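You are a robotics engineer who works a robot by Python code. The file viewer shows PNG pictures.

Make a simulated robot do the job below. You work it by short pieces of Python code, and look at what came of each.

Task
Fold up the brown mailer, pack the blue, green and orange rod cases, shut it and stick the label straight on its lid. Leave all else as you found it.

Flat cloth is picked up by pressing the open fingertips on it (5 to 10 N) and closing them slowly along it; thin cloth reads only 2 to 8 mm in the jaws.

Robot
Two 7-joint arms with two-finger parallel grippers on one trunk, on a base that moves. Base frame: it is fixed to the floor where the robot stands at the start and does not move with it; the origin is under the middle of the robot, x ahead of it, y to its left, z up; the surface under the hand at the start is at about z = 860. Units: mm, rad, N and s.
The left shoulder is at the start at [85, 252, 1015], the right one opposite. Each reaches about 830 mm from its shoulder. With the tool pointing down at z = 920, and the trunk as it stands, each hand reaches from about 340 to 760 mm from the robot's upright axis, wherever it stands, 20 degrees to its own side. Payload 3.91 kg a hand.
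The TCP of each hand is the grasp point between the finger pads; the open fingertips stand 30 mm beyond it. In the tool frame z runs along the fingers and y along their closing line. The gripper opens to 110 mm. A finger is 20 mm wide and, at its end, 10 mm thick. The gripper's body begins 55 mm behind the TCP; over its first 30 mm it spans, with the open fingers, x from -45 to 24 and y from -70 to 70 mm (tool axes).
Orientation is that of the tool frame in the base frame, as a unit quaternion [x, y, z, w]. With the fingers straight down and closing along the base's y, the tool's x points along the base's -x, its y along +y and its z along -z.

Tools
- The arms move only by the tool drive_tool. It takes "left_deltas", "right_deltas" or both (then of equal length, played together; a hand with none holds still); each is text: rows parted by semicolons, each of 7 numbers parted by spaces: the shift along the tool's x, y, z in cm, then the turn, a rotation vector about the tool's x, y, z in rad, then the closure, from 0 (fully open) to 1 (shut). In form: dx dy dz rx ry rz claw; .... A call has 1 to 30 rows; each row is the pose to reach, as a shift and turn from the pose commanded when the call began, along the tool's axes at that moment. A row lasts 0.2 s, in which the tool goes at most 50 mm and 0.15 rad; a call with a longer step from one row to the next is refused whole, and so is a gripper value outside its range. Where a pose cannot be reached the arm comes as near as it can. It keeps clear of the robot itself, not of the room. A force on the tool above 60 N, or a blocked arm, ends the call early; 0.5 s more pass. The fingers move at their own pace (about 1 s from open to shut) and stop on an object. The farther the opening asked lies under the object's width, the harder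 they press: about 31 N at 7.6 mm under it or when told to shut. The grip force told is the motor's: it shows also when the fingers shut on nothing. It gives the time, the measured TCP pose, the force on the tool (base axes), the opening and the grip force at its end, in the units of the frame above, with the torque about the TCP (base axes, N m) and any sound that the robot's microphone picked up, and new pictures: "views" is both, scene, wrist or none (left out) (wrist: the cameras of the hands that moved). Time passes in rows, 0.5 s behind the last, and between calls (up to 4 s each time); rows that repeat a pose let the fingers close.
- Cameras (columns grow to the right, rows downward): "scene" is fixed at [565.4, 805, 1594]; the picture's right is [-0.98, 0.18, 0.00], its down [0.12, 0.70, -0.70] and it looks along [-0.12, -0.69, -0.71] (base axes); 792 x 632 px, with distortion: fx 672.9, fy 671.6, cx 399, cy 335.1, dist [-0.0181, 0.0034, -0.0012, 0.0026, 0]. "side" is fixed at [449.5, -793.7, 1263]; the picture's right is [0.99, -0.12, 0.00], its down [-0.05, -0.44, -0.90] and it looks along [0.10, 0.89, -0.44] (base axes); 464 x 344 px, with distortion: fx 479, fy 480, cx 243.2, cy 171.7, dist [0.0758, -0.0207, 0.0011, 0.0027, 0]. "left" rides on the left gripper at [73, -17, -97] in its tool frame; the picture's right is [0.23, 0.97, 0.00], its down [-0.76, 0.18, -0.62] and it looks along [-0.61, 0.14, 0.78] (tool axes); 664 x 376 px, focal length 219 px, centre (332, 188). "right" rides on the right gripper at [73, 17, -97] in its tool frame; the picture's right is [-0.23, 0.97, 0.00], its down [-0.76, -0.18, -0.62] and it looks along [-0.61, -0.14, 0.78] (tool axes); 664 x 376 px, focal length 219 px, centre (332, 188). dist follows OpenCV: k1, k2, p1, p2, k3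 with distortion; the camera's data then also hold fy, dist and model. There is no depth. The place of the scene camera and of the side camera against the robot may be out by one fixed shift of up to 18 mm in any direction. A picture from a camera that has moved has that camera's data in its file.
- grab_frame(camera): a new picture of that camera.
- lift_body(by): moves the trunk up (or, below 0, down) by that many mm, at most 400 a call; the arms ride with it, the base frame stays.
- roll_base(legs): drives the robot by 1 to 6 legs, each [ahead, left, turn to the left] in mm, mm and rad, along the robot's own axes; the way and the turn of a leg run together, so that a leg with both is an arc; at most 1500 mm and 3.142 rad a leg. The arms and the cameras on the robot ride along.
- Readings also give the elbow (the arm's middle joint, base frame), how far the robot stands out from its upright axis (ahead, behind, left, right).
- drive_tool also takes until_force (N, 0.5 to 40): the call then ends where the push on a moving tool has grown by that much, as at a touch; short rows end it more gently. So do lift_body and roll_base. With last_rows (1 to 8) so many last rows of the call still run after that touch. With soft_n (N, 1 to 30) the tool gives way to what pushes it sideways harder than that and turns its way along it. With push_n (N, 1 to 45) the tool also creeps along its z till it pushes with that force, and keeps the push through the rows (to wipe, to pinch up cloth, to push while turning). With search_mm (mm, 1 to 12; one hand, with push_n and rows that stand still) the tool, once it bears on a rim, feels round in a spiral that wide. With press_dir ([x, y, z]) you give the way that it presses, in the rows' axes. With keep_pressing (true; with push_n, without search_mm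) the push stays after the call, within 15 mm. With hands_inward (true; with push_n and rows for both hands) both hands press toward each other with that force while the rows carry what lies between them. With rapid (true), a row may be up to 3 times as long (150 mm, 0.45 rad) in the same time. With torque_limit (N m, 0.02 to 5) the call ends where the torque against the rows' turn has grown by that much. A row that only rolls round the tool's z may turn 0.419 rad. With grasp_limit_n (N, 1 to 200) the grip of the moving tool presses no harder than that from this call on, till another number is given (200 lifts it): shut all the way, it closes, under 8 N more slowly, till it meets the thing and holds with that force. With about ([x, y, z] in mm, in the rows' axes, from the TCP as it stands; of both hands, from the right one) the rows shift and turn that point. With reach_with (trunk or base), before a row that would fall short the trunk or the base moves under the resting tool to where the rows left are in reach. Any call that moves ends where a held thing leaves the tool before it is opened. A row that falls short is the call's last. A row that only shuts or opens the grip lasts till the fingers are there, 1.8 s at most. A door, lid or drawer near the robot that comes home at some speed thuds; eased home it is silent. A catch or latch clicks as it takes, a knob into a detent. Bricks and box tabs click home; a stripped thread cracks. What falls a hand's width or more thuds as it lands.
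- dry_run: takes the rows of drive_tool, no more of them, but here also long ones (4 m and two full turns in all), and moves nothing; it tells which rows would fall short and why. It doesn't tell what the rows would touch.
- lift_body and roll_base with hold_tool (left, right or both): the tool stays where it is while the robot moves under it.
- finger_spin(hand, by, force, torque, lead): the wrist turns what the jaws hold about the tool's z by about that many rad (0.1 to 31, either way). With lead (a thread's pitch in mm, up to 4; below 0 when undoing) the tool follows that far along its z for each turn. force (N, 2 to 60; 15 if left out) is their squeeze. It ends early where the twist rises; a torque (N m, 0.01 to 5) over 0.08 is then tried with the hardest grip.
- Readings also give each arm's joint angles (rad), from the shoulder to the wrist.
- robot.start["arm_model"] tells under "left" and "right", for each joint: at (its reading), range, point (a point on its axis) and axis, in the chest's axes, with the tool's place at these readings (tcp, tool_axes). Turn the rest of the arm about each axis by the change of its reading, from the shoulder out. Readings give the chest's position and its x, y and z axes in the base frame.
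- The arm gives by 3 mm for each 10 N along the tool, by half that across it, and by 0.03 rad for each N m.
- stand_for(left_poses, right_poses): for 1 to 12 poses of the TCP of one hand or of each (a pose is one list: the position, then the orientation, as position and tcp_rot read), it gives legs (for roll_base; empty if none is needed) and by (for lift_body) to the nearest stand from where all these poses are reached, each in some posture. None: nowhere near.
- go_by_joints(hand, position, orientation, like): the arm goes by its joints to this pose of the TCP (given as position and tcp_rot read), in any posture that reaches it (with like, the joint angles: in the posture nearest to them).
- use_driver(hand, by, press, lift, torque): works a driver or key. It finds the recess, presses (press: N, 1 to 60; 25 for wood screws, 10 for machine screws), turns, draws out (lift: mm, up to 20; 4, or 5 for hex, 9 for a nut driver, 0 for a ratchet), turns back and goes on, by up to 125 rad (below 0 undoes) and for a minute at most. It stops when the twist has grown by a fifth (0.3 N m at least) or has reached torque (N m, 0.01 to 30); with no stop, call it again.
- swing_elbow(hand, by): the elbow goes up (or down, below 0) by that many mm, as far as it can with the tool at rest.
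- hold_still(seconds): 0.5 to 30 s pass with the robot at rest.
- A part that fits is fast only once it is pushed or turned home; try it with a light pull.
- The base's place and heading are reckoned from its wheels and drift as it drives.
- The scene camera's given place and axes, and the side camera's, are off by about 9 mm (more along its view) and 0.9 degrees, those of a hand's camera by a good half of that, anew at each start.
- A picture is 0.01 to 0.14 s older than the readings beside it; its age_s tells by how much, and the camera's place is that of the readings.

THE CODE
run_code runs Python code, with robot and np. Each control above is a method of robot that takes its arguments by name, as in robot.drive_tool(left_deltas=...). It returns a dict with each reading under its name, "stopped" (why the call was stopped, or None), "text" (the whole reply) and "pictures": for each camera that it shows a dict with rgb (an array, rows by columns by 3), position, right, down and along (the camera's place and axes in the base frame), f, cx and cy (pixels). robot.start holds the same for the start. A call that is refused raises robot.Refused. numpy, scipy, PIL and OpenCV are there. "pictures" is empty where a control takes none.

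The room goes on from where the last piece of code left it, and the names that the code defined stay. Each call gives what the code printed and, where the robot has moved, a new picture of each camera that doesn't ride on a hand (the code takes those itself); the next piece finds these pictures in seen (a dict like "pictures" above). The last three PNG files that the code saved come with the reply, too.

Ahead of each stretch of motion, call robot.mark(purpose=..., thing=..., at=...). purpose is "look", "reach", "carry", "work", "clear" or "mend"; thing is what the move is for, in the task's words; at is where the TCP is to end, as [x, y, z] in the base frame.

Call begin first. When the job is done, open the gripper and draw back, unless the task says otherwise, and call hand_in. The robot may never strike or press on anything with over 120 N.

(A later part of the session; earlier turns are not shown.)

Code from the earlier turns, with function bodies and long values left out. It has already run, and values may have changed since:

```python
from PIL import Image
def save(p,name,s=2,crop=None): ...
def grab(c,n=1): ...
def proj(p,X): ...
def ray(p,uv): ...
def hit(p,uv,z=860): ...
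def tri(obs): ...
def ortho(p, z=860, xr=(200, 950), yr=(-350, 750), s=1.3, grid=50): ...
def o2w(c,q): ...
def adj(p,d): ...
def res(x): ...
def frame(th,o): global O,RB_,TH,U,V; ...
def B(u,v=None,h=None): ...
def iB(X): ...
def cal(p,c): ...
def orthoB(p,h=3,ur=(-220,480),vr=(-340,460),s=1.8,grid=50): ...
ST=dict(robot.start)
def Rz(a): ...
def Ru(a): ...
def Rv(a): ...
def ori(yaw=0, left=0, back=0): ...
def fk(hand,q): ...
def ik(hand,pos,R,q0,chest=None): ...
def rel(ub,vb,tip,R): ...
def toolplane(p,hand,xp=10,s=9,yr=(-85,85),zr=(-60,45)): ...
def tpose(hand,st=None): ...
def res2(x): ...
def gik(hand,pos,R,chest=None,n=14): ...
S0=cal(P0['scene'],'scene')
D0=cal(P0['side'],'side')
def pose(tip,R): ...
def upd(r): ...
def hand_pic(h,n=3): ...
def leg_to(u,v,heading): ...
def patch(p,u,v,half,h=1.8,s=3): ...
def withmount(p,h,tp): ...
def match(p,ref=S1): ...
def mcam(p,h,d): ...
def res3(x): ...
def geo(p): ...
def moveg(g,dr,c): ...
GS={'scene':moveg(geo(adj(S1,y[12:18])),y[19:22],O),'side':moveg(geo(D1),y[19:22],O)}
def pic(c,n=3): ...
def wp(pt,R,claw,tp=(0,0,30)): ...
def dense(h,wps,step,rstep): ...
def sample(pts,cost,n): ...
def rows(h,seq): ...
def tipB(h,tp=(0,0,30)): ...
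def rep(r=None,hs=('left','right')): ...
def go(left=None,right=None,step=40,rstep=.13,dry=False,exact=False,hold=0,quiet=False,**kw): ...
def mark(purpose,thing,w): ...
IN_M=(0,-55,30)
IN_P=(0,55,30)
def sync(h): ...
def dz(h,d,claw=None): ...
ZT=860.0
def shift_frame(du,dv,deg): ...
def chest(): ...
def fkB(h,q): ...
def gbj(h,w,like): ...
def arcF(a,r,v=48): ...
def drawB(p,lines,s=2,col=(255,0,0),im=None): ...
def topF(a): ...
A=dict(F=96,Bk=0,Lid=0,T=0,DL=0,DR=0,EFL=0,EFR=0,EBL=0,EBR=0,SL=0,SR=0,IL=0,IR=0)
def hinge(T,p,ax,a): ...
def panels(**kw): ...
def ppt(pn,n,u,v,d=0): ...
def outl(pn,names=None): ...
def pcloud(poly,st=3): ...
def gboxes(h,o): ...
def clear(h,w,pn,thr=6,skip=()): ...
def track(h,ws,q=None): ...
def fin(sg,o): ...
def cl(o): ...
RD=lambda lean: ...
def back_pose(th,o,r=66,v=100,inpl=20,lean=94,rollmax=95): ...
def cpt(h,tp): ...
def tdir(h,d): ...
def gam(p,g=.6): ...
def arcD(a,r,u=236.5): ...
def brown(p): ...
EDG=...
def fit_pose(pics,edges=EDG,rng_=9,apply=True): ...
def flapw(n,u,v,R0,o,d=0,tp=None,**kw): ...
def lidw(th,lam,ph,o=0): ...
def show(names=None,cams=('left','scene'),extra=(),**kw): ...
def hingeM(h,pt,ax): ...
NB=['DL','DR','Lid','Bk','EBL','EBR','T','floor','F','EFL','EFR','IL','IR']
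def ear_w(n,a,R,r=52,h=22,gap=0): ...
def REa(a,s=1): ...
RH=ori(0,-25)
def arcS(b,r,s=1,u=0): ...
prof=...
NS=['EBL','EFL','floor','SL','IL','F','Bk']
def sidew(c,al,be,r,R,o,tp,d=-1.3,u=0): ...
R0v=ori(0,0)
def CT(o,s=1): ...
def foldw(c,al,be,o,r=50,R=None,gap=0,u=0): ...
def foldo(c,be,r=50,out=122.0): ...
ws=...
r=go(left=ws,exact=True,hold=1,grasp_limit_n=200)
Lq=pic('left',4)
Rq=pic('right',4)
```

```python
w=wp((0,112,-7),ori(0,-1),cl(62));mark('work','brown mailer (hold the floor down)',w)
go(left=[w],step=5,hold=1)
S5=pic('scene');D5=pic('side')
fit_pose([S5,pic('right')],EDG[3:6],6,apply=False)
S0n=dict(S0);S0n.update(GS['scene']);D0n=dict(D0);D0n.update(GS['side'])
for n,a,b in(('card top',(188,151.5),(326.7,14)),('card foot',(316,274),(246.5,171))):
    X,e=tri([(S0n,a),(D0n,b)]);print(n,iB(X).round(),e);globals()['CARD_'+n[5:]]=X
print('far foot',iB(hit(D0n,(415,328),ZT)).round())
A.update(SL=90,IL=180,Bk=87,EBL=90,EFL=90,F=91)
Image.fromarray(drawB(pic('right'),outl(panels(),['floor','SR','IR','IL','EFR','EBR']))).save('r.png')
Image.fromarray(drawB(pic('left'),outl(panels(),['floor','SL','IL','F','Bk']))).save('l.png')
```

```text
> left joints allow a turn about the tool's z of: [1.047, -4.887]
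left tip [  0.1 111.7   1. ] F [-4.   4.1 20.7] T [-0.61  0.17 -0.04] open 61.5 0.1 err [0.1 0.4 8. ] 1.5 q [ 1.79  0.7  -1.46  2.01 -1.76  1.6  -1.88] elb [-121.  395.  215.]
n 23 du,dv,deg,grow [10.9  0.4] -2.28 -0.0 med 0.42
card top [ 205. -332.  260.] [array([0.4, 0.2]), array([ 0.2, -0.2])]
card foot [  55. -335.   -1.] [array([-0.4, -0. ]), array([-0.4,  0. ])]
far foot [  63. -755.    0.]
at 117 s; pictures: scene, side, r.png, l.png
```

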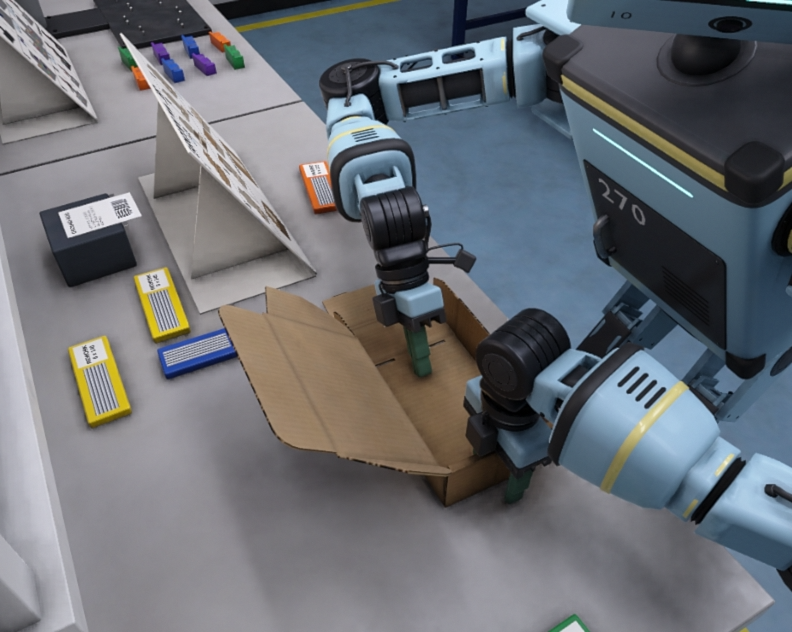

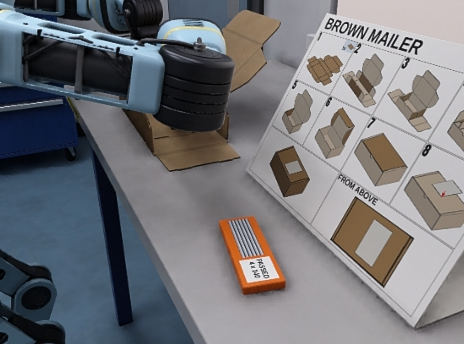

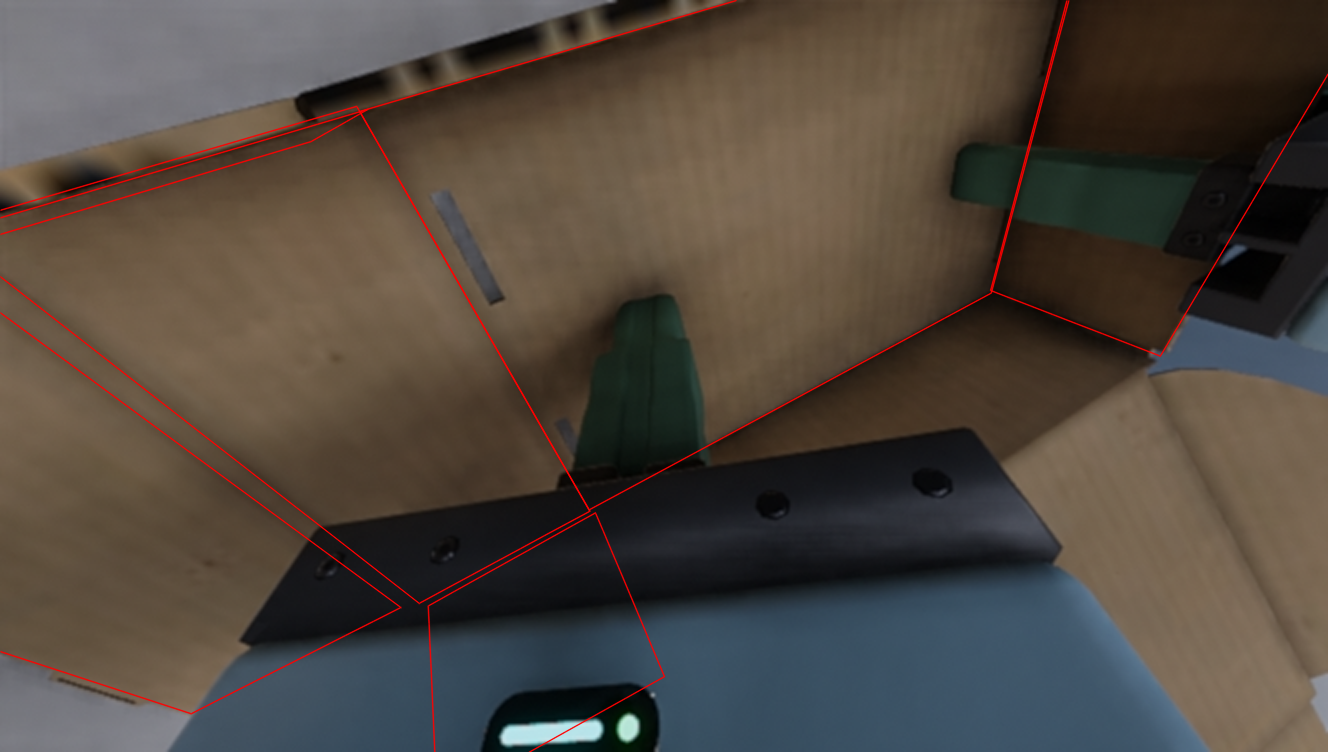

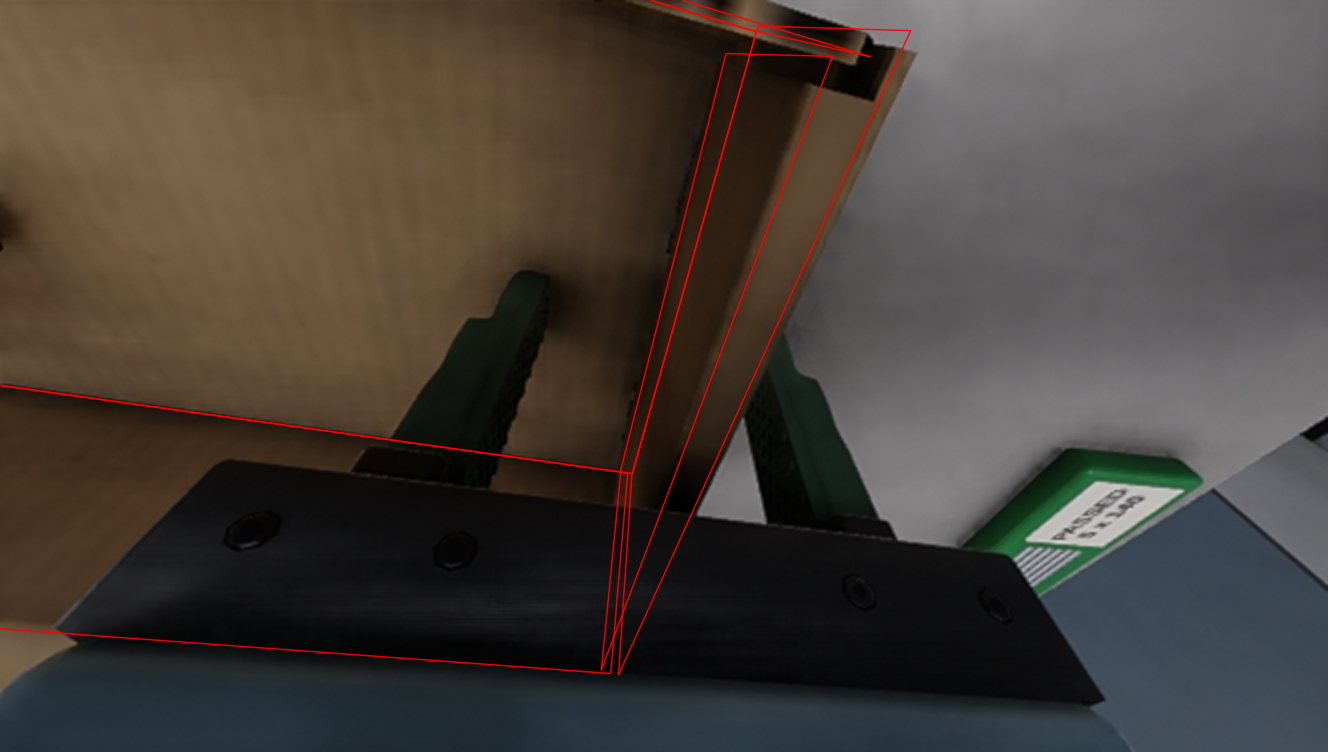

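```python
shift_frame(0.5,1.5,0)
def card_d(X):
    # distance of a blank-frame point from the card's face
    a=iB(CARD_foot);b=iB(CARD_top);t=(b-a);t[1]=0;L=np.linalg.norm(t);t/=L
    q=np.asarray(X)-a;s=np.clip(q@t,0,L);v=np.clip(q[1],-420,0);return np.linalg.norm(q-s*t-np.array([0,v,0]))
def arm_card(h,ws):
    q=ST[h+'_joint angles'];out=[]
    for w in ws:
        q,e,pts=ik(h,w[0],w[1],q,chest());pb=np.array([iB(p) for p in pts])
        out.append((round(card_d(pb[5])-60),round(min(card_d(p) for p in np.linspace(pb[3],pb[5],6)[:-1])-72),round(e)))
    return out
RER=ori(-90,-32)
def RERa(a):return Rz(-np.interp(a,[60,125],[0,20]))@RER
angs=(20,40,60,80,100,118,132,142)
a0=[wp((0,-90,45),RH,1),wp((10,-150,45),ori(-35,-28),1),wp((60,-218,35),ori(-75,-30),1),wp((100,-205,28),RER,1),ear_w('EBR',0,RER,58,26,10)]
a1=[ear_w('EBR',a,RERa(a)) for a in angs]
a2=[ear_w('EBR',a,RERa(a)) for a in(120,95)]+[wp((12,-150,28),RERa(80),1),wp((-30,-205,35),RER,1),wp((-72,-220,32),RER,1),wp((-98,-203,28),RER,1),ear_w('EFR',0,RER,58,24,8)]
a3=[ear_w('EFR',a,RER) for a in(20,40,60,80,100,118,131,139)]
print([clear('right',w,panels(),4) for w in a0]);print([clear('right',w,panels(EBR=a),4,('EBR',)) for w,a in zip(a1,angs)])
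print([clear('right',w,panels(EBR=93),4,('EBR','EFR')) for w in a2+a3])
print(arm_card('right',a0+a1))
go(right=a0+a1+a2+a3,step=25,dry=True)
```

```text
[[], [], [], [], [('r-', 'EBR', 2)]]
[[], [], [], [], [], [], [], []]
[[], [], [], [], [], [], [], [], [], [], [], [], [], [], []]
[(169, 125, 0), (119, 108, 0), (48, 69, 0), (9, 32, 0), (23, 32, 0), (43, 50, 0), (59, 63, 0), (76, 74, 0), (102, 91, 0), (125, 105, 0), (142, 115, 0), (150, 115, 0), (151, 112, 0)]
37 rows every row is in reach
at 117 s; pictures: scene, side
```

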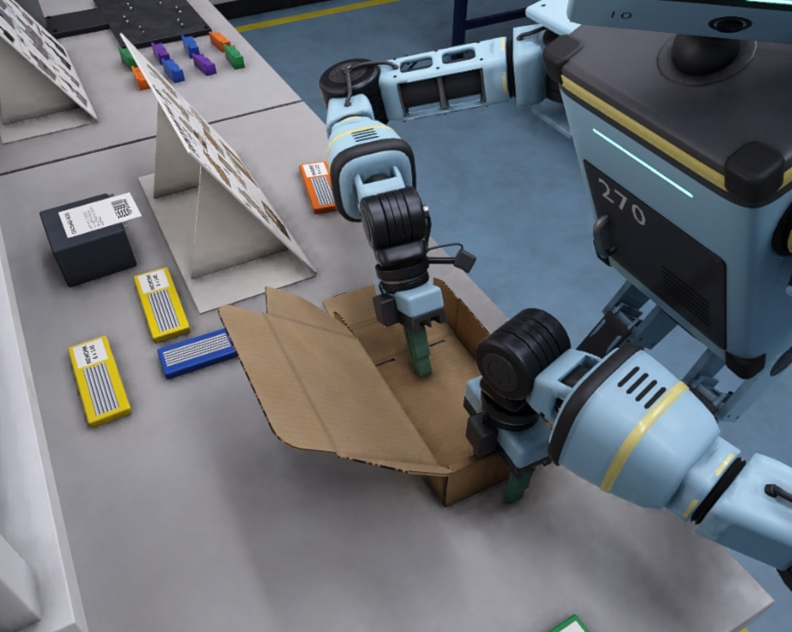

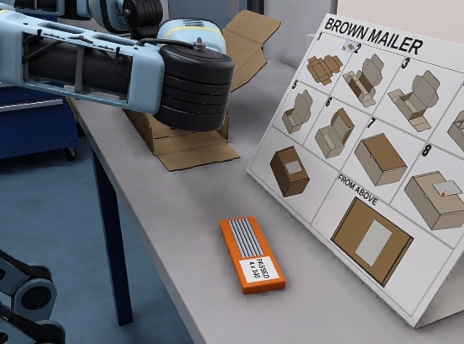

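```python
def RERa(a):return Rz(-np.interp(a,[60,125],[0,20]))@ori(-90,-np.interp(a,[0,70],[22,34]))
a0=[wp((0,-90,45),RH,1),wp((10,-150,45),ori(-35,-22),1),wp((60,-214,35),ori(-75,-18),1),wp((98,-206,28),ori(-90,-18),1),ear_w('EBR',0,RERa(0),58,26,9)]
a1=[ear_w('EBR',a,RERa(a)) for a in angs]
print([clear('right',w,panels(),4) for w in a0]);print([clear('right',w,panels(EBR=a),4,('EBR',)) for w,a in zip(a1,angs)]);print(arm_card('right',a0+a1[:2]))
mark('reach','brown mailer (back right ear)',a0[-1]);go(right=a0,step=28,quiet=True)
mark('work','brown mailer (back right ear in)',a1[-1]);go(right=a1,step=16,hold=1)
print(hingeM('right',(76,-118,0),(0,0,1)));rep(None,('left',))
show(['EBR','Bk','floor'],('right',),EBR=140)
```

```text
[[], [], [], [], [('r-', 'EBR', 1)]]
[[], [], [], [], [], [], [], []]
[(169, 125, 0), (133, 114, 0), (69, 73, 0), (42, 42, 0), (52, 43, 0), (60, 56, 0), (66, 65, 0)]
  > right joints allow a turn about the tool's z of: [2.967, -3.316]
right tip [ 34.6 -87.9  24.6] F [-0.6 -2.3  0.7] T [-0.06  0.01 -0.07] open 0.0 21.8 err [ 0.6 -3.2  2.6] 0.3 q [ 1.76  0.72 -1.48  2.06 -1.87  1.    0.16] elb [ -96. -495.  208.]
0.048
left tip [  0.6 110.1   1.4] F [-4.9  3.9 22.1] T [-0.56  0.15 -0.14] open 61.4 0.1 err [1.  0.5 8.4] 1.8 q [ 1.79  0.7  -1.45  2.01 -1.75  1.6  -1.88] elb [-121.  398.  216.]
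at 124 s; pictures: scene, side, right.png
```

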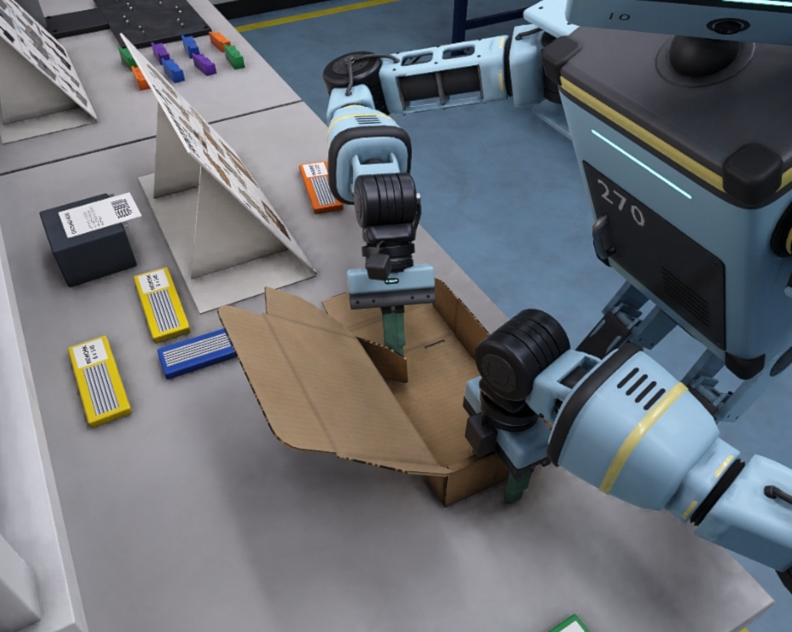

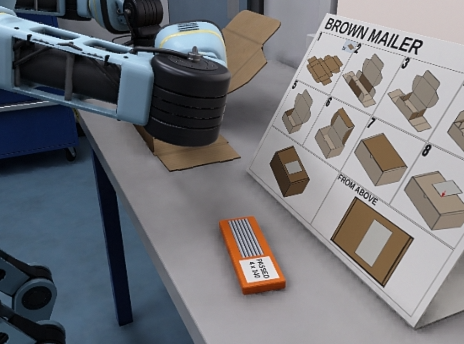

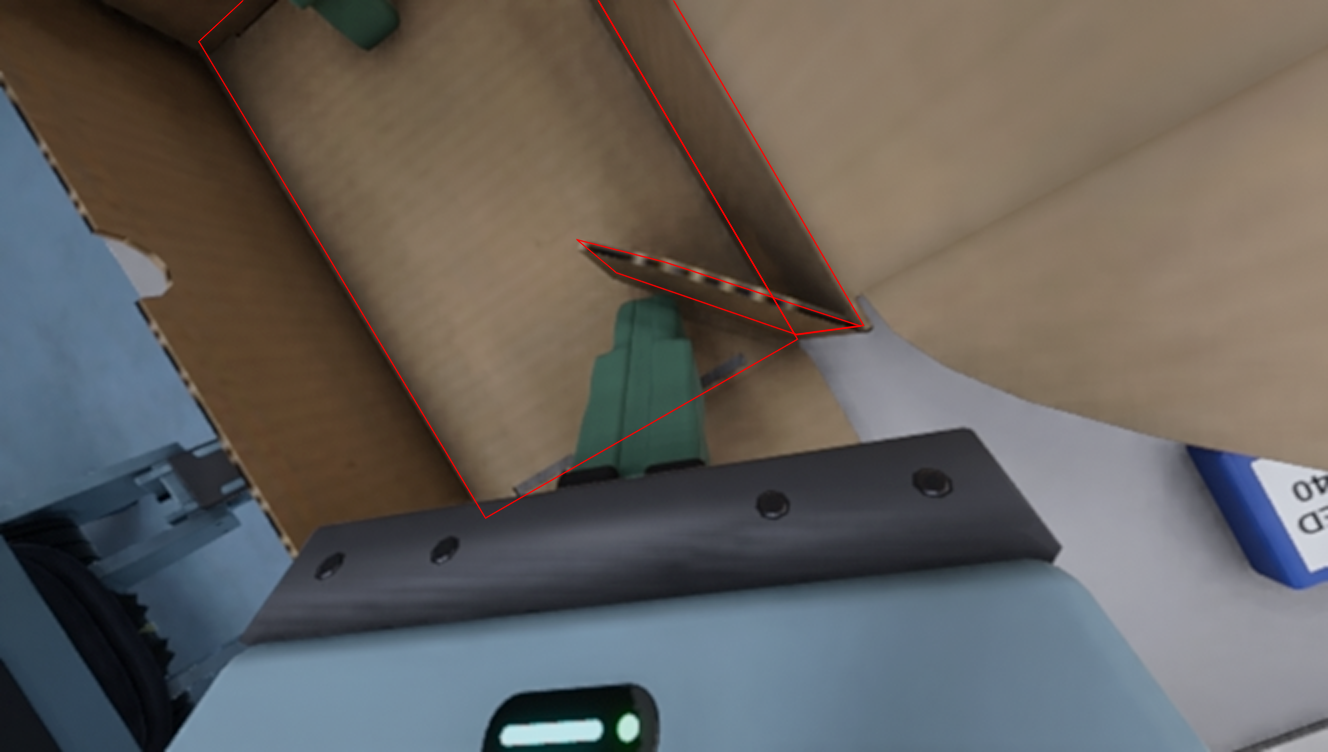

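```python
RER=ori(-90,-34)
a2=[ear_w('EBR',a,RERa(a)) for a in(120,95)]+[wp((12,-150,28),RERa(80),1),wp((-30,-205,35),RER,1),wp((-72,-220,32),RER,1),wp((-98,-203,28),RER,1),ear_w('EFR',0,RER,58,24,8)]
a3=[ear_w('EFR',a,RER) for a in(20,40,60,80,100,118,131,141)]
mark('reach','brown mailer (front right ear)',a2[-1]);go(right=a2,step=26,quiet=True)
mark('work','brown mailer (front right ear in)',a3[-1]);go(right=a3,step=16,hold=1)
print(hingeM('right',(-76,-118,0),(0,0,1)))
show(['EBR','EFR','Bk','floor','F'],('right',),EBR=93,EFR=139)
```

```text
> right joints allow a turn about the tool's z of: [3.142, -2.793]
right tip [-31.6 -87.   22. ] F [ 0.  -1.6  0.2] T [-0.    0.02 -0.01] open 0.0 21.3 err [ 1.7 -1.4  0. ] 0.2 q [ 1.75  0.77 -1.5   2.15 -1.69  1.   -0.2 ] elb [-109. -511.  207.]
-0.08
at 129 s; pictures: scene, side, right.png
```

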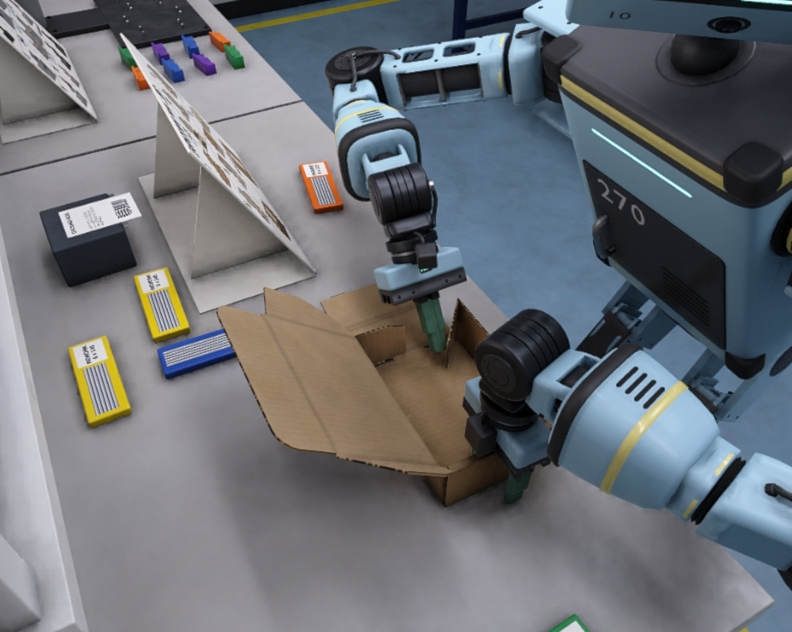

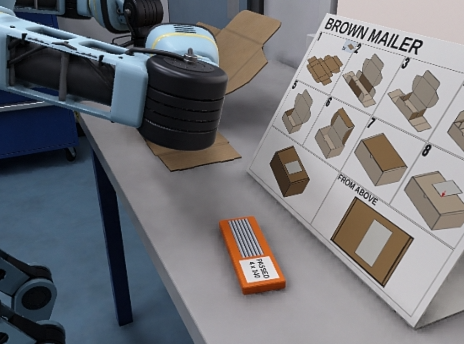

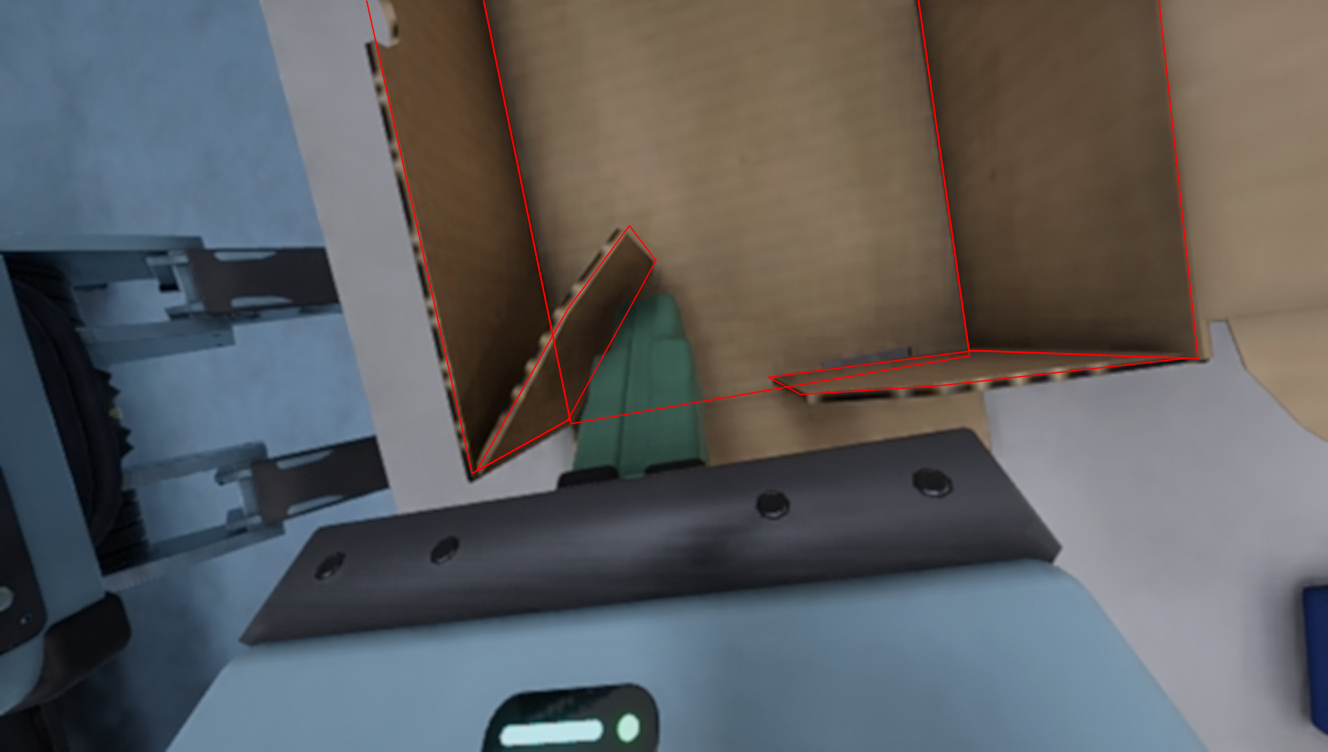

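```python
RSr=ori(0,-2.5)
ws=[ear_w('EFR',a,RER) for a in(120,95)]+[wp((-15,-155,30),RER,1),wp((-5,-200,55),ori(-60,-22),.65),wp((0,-220,50),ori(-22,-8),.15),wp((0,-279,22),RSr,0,IN_M),wp((0,-278,6),RSr,0,IN_M)]
print(arm_card('right',ws))
mark('reach','brown mailer (right side flap)',ws[-1]);go(right=ws,step=22,rstep=.14,hold=1);print(tipB('right',IN_M))
A.update(EBR=92,EFR=93)
R4=pic('right');Image.fromarray(orthoB(R4,2.5,(-90,90),(-330,-100),4.5,10)).save('a.png')
NR=['EBR','EFR','floor','SR','IR','F','Bk']
show(NR,('right',))
```

```text
[(144, 121, 0), (132, 117, 0), (116, 115, 0), (129, 127, 0), (140, 127, 0), (138, 119, 0), (132, 113, 0)]
  > right joints allow a turn about the tool's z of: [4.887, -1.047]
right tip [   0.3 -222.6    8. ] F [ 0.8  0.2 -0.2] T [-0.03  0.01  0.02] open 108.7 0.1 err [ 0.3  0.5 -0.4] 0.1 q [ 1.91  0.81 -1.58  2.07 -1.68  1.48 -1.85] elb [-111. -520.  242.]
[   0.389 -277.504    5.677]
at 133 s; pictures: scene, side, a.png, right.png
```

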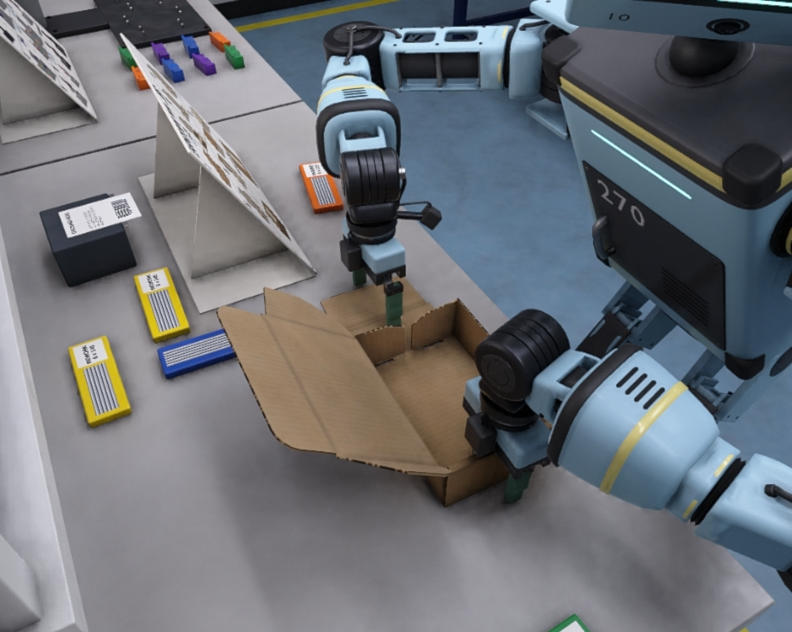

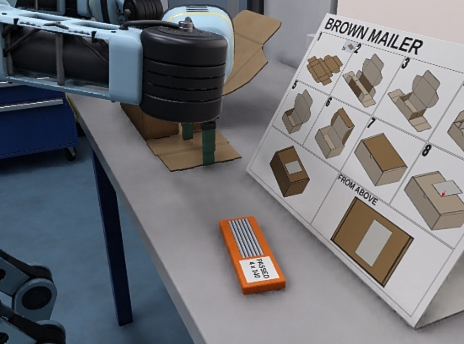

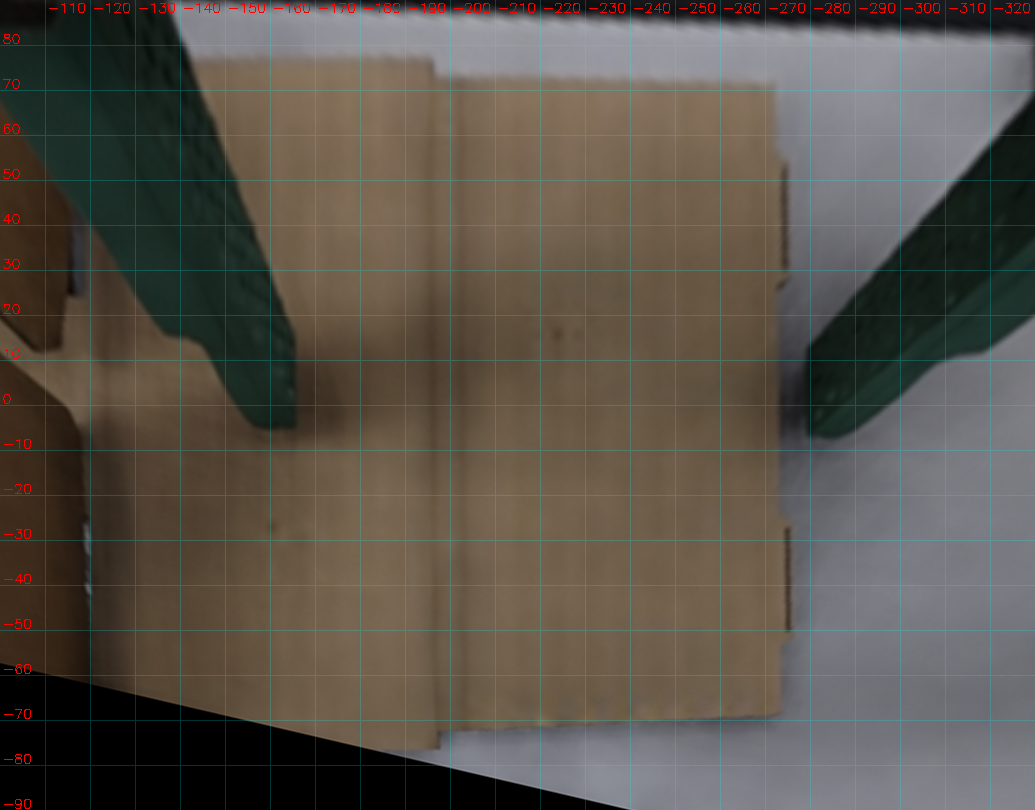

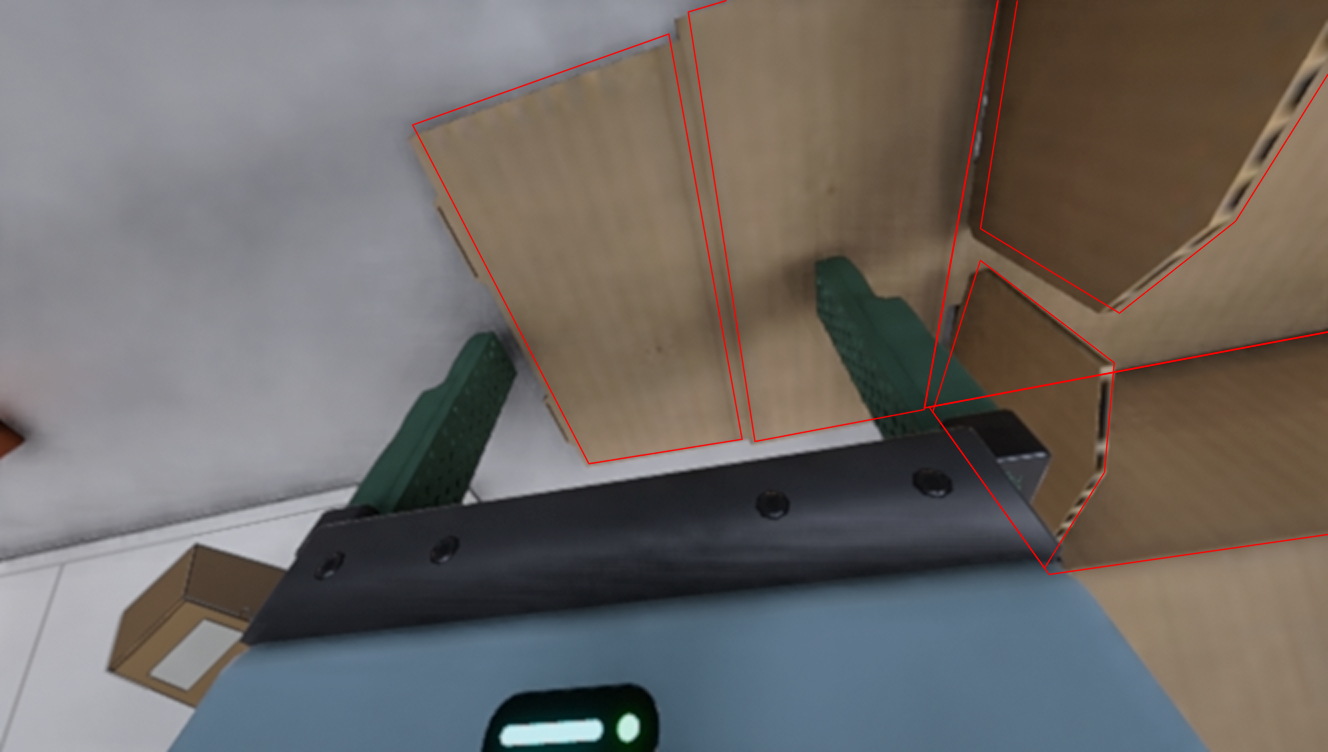

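```python
shift_frame(0.7,-2,0)
ws=[wp(p,RSr,0,IN_M) for p in((0,-275.5,2.5),(0,-274,-.8),(0,-270,-.8),(0,-265.8,-.8))]
mark('work','brown mailer (right side flap edge)',ws[-1])
go(right=ws,exact=True,hold=2)
print(tipB('right',IN_M));rep(None,('left',))
R4=pic('right');save(gam(R4),'r.png',6,(170,110,330,240))
```

```text
> right joints allow a turn about the tool's z of: [4.887, -1.047]
right tip [   1.7 -217.     2. ] F [ -0.2 -10.1   2.6] T [-0.42 -0.01 -0.03] open 109.9 3.9 err [ 1.8 -5.7  0.4] 0.9 q [ 1.91  0.78 -1.61  2.05 -1.7   1.48 -1.83] elb [-106. -510.  245.]
[   1.677 -272.019    0.44 ]
left tip [  0.2 111.8   1.4] F [-2.1  5.1 20.8] T [-0.57  0.16 -0.12] open 61.5 0.0 err [1.3 0.1 8.4] 1.6 q [ 1.8   0.7  -1.47  2.01 -1.75  1.59 -1.88] elb [-118.  398.  215.]
at 135 s; pictures: scene, side, r.png
```

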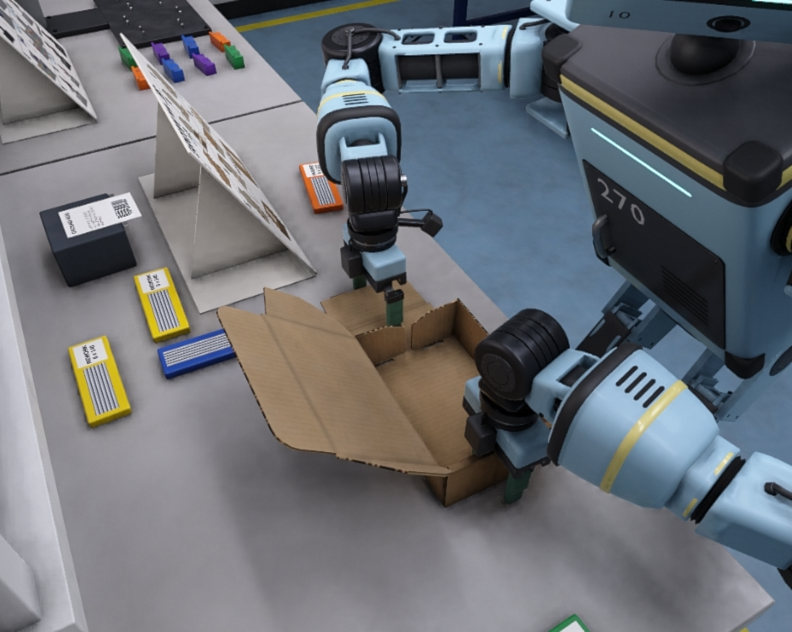

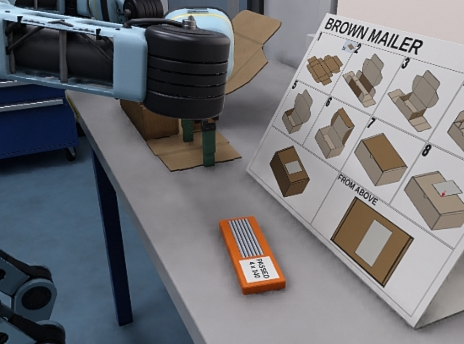

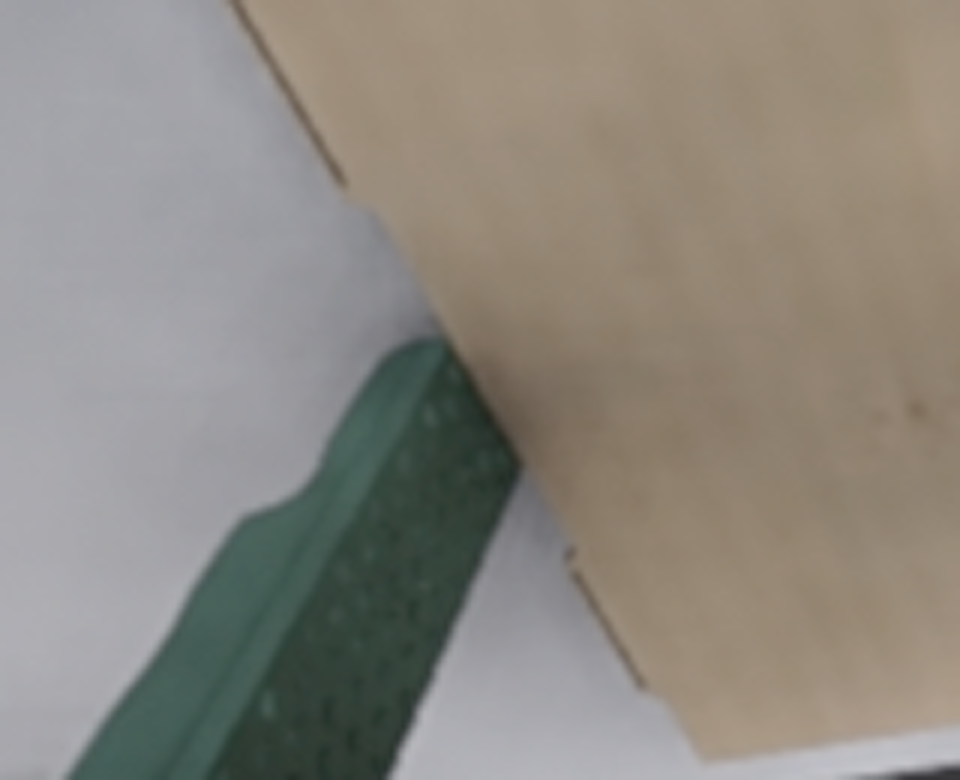

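```python
ws=[wp(arcS(b,r+.2,-1,0),ori(0,-ln),0,IN_M) for b,r,ln in prof]
mark('work','brown mailer (right side flap up)',ws[-1])
go(right=ws,exact=True,hold=1);print(tipB('right',IN_M))
show(NR,('right',),SR=12,IR=50)
```

```text
> right joints allow a turn about the tool's z of: [4.887, -1.047]
right tip [   2.  -172.3   83.2] F [ 1.  -7.4 13.8] T [-0.95  0.   -0.03] open 109.3 1.8 err [ 1.9 -3.1  7.1] 1.7 q [ 1.96  0.8  -1.43  2.08 -1.51  1.41 -1.84] elb [-108. -516.  262.]
[   1.775 -225.301   68.613]
at 137 s; pictures: scene, side, right.png
```

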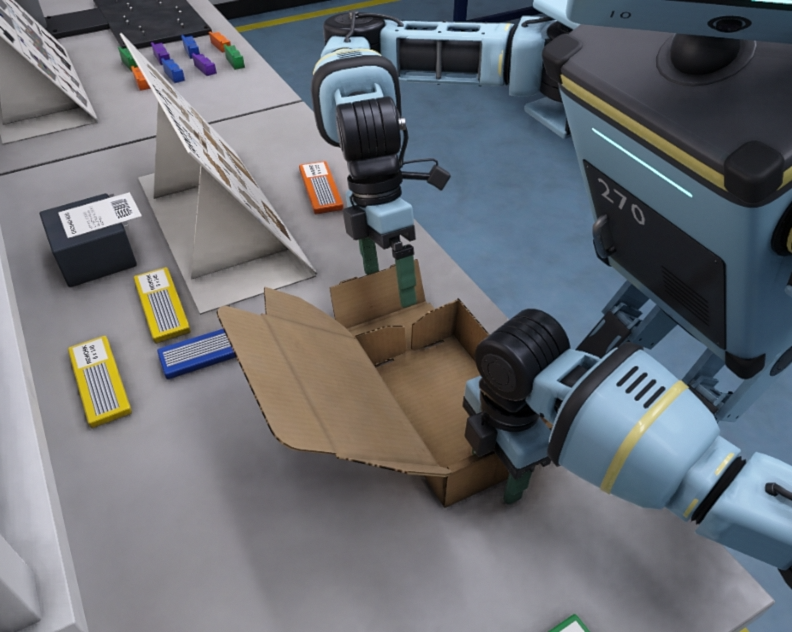

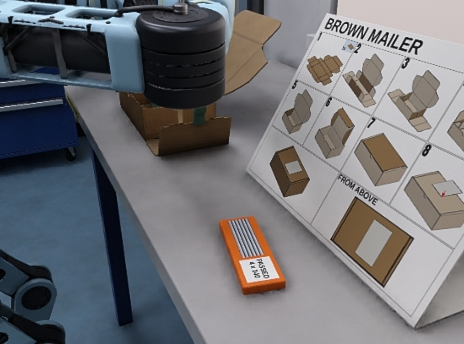

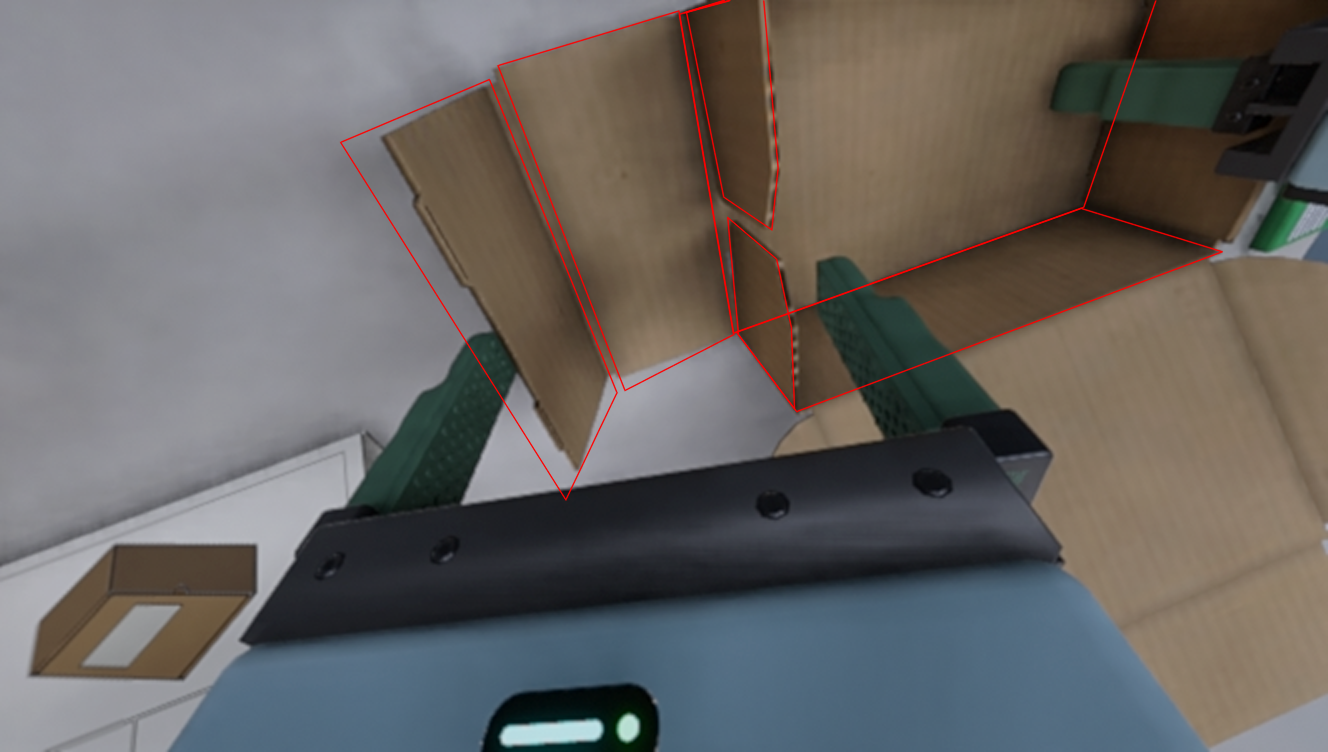

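```python
import inspect
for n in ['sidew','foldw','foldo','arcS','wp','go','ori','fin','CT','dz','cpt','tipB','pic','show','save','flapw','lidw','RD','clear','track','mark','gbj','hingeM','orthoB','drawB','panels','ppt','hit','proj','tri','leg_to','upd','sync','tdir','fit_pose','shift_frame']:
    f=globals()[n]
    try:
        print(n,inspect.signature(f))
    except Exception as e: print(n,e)
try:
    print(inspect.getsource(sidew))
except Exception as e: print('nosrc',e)
print(A)
print(NB,NS,NR)
print(IN_M,IN_P)
S=pic('scene'); D=pic('side'); Rr=pic('right'); L=pic('left')
save(S,'s',2); save(D,'d',3); save(Rr,'r',2)
```

```text
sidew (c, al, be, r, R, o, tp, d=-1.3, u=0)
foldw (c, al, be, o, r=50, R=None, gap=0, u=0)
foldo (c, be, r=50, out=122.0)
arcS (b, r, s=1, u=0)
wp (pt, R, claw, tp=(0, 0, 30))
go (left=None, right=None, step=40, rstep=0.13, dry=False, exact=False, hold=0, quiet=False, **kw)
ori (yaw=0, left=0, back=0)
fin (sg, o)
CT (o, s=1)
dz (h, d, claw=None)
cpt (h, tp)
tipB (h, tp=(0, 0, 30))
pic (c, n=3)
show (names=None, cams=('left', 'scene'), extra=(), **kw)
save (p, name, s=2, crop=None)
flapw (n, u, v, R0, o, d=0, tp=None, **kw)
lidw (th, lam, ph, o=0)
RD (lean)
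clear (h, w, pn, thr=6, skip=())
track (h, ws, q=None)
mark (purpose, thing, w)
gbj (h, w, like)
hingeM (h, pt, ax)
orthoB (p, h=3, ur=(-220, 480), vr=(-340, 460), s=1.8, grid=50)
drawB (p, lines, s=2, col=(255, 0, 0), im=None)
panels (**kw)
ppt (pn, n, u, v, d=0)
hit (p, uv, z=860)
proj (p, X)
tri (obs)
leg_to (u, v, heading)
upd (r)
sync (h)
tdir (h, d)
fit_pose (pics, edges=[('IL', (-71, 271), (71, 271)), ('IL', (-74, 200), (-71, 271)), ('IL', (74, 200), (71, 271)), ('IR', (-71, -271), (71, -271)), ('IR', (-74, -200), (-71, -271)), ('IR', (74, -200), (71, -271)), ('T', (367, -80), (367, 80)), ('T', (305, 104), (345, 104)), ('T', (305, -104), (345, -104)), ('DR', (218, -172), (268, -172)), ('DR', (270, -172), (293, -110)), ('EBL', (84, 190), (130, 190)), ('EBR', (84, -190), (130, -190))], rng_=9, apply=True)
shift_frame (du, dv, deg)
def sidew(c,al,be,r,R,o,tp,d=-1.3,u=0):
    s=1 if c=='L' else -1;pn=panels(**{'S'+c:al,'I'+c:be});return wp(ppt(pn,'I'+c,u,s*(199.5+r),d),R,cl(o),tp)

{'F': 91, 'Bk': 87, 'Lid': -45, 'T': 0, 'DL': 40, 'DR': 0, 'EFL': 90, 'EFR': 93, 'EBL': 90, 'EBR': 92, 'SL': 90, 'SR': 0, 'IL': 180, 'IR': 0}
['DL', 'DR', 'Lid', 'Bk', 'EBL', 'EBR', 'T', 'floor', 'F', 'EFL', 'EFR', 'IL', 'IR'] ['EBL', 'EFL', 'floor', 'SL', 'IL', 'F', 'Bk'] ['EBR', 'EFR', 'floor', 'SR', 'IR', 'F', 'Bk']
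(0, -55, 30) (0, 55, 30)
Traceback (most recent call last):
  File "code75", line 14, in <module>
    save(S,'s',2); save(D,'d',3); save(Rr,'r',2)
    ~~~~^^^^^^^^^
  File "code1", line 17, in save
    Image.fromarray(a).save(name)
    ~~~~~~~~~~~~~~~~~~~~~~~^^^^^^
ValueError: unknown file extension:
at 137 s; pictures: none, as the robot has not moved
```

```python
save(S,'s.png',2); save(D,'d.png',3); save(Rr,'r.png',2)
```

```text
at 137 s; pictures: s.png, d.png, r.png
```

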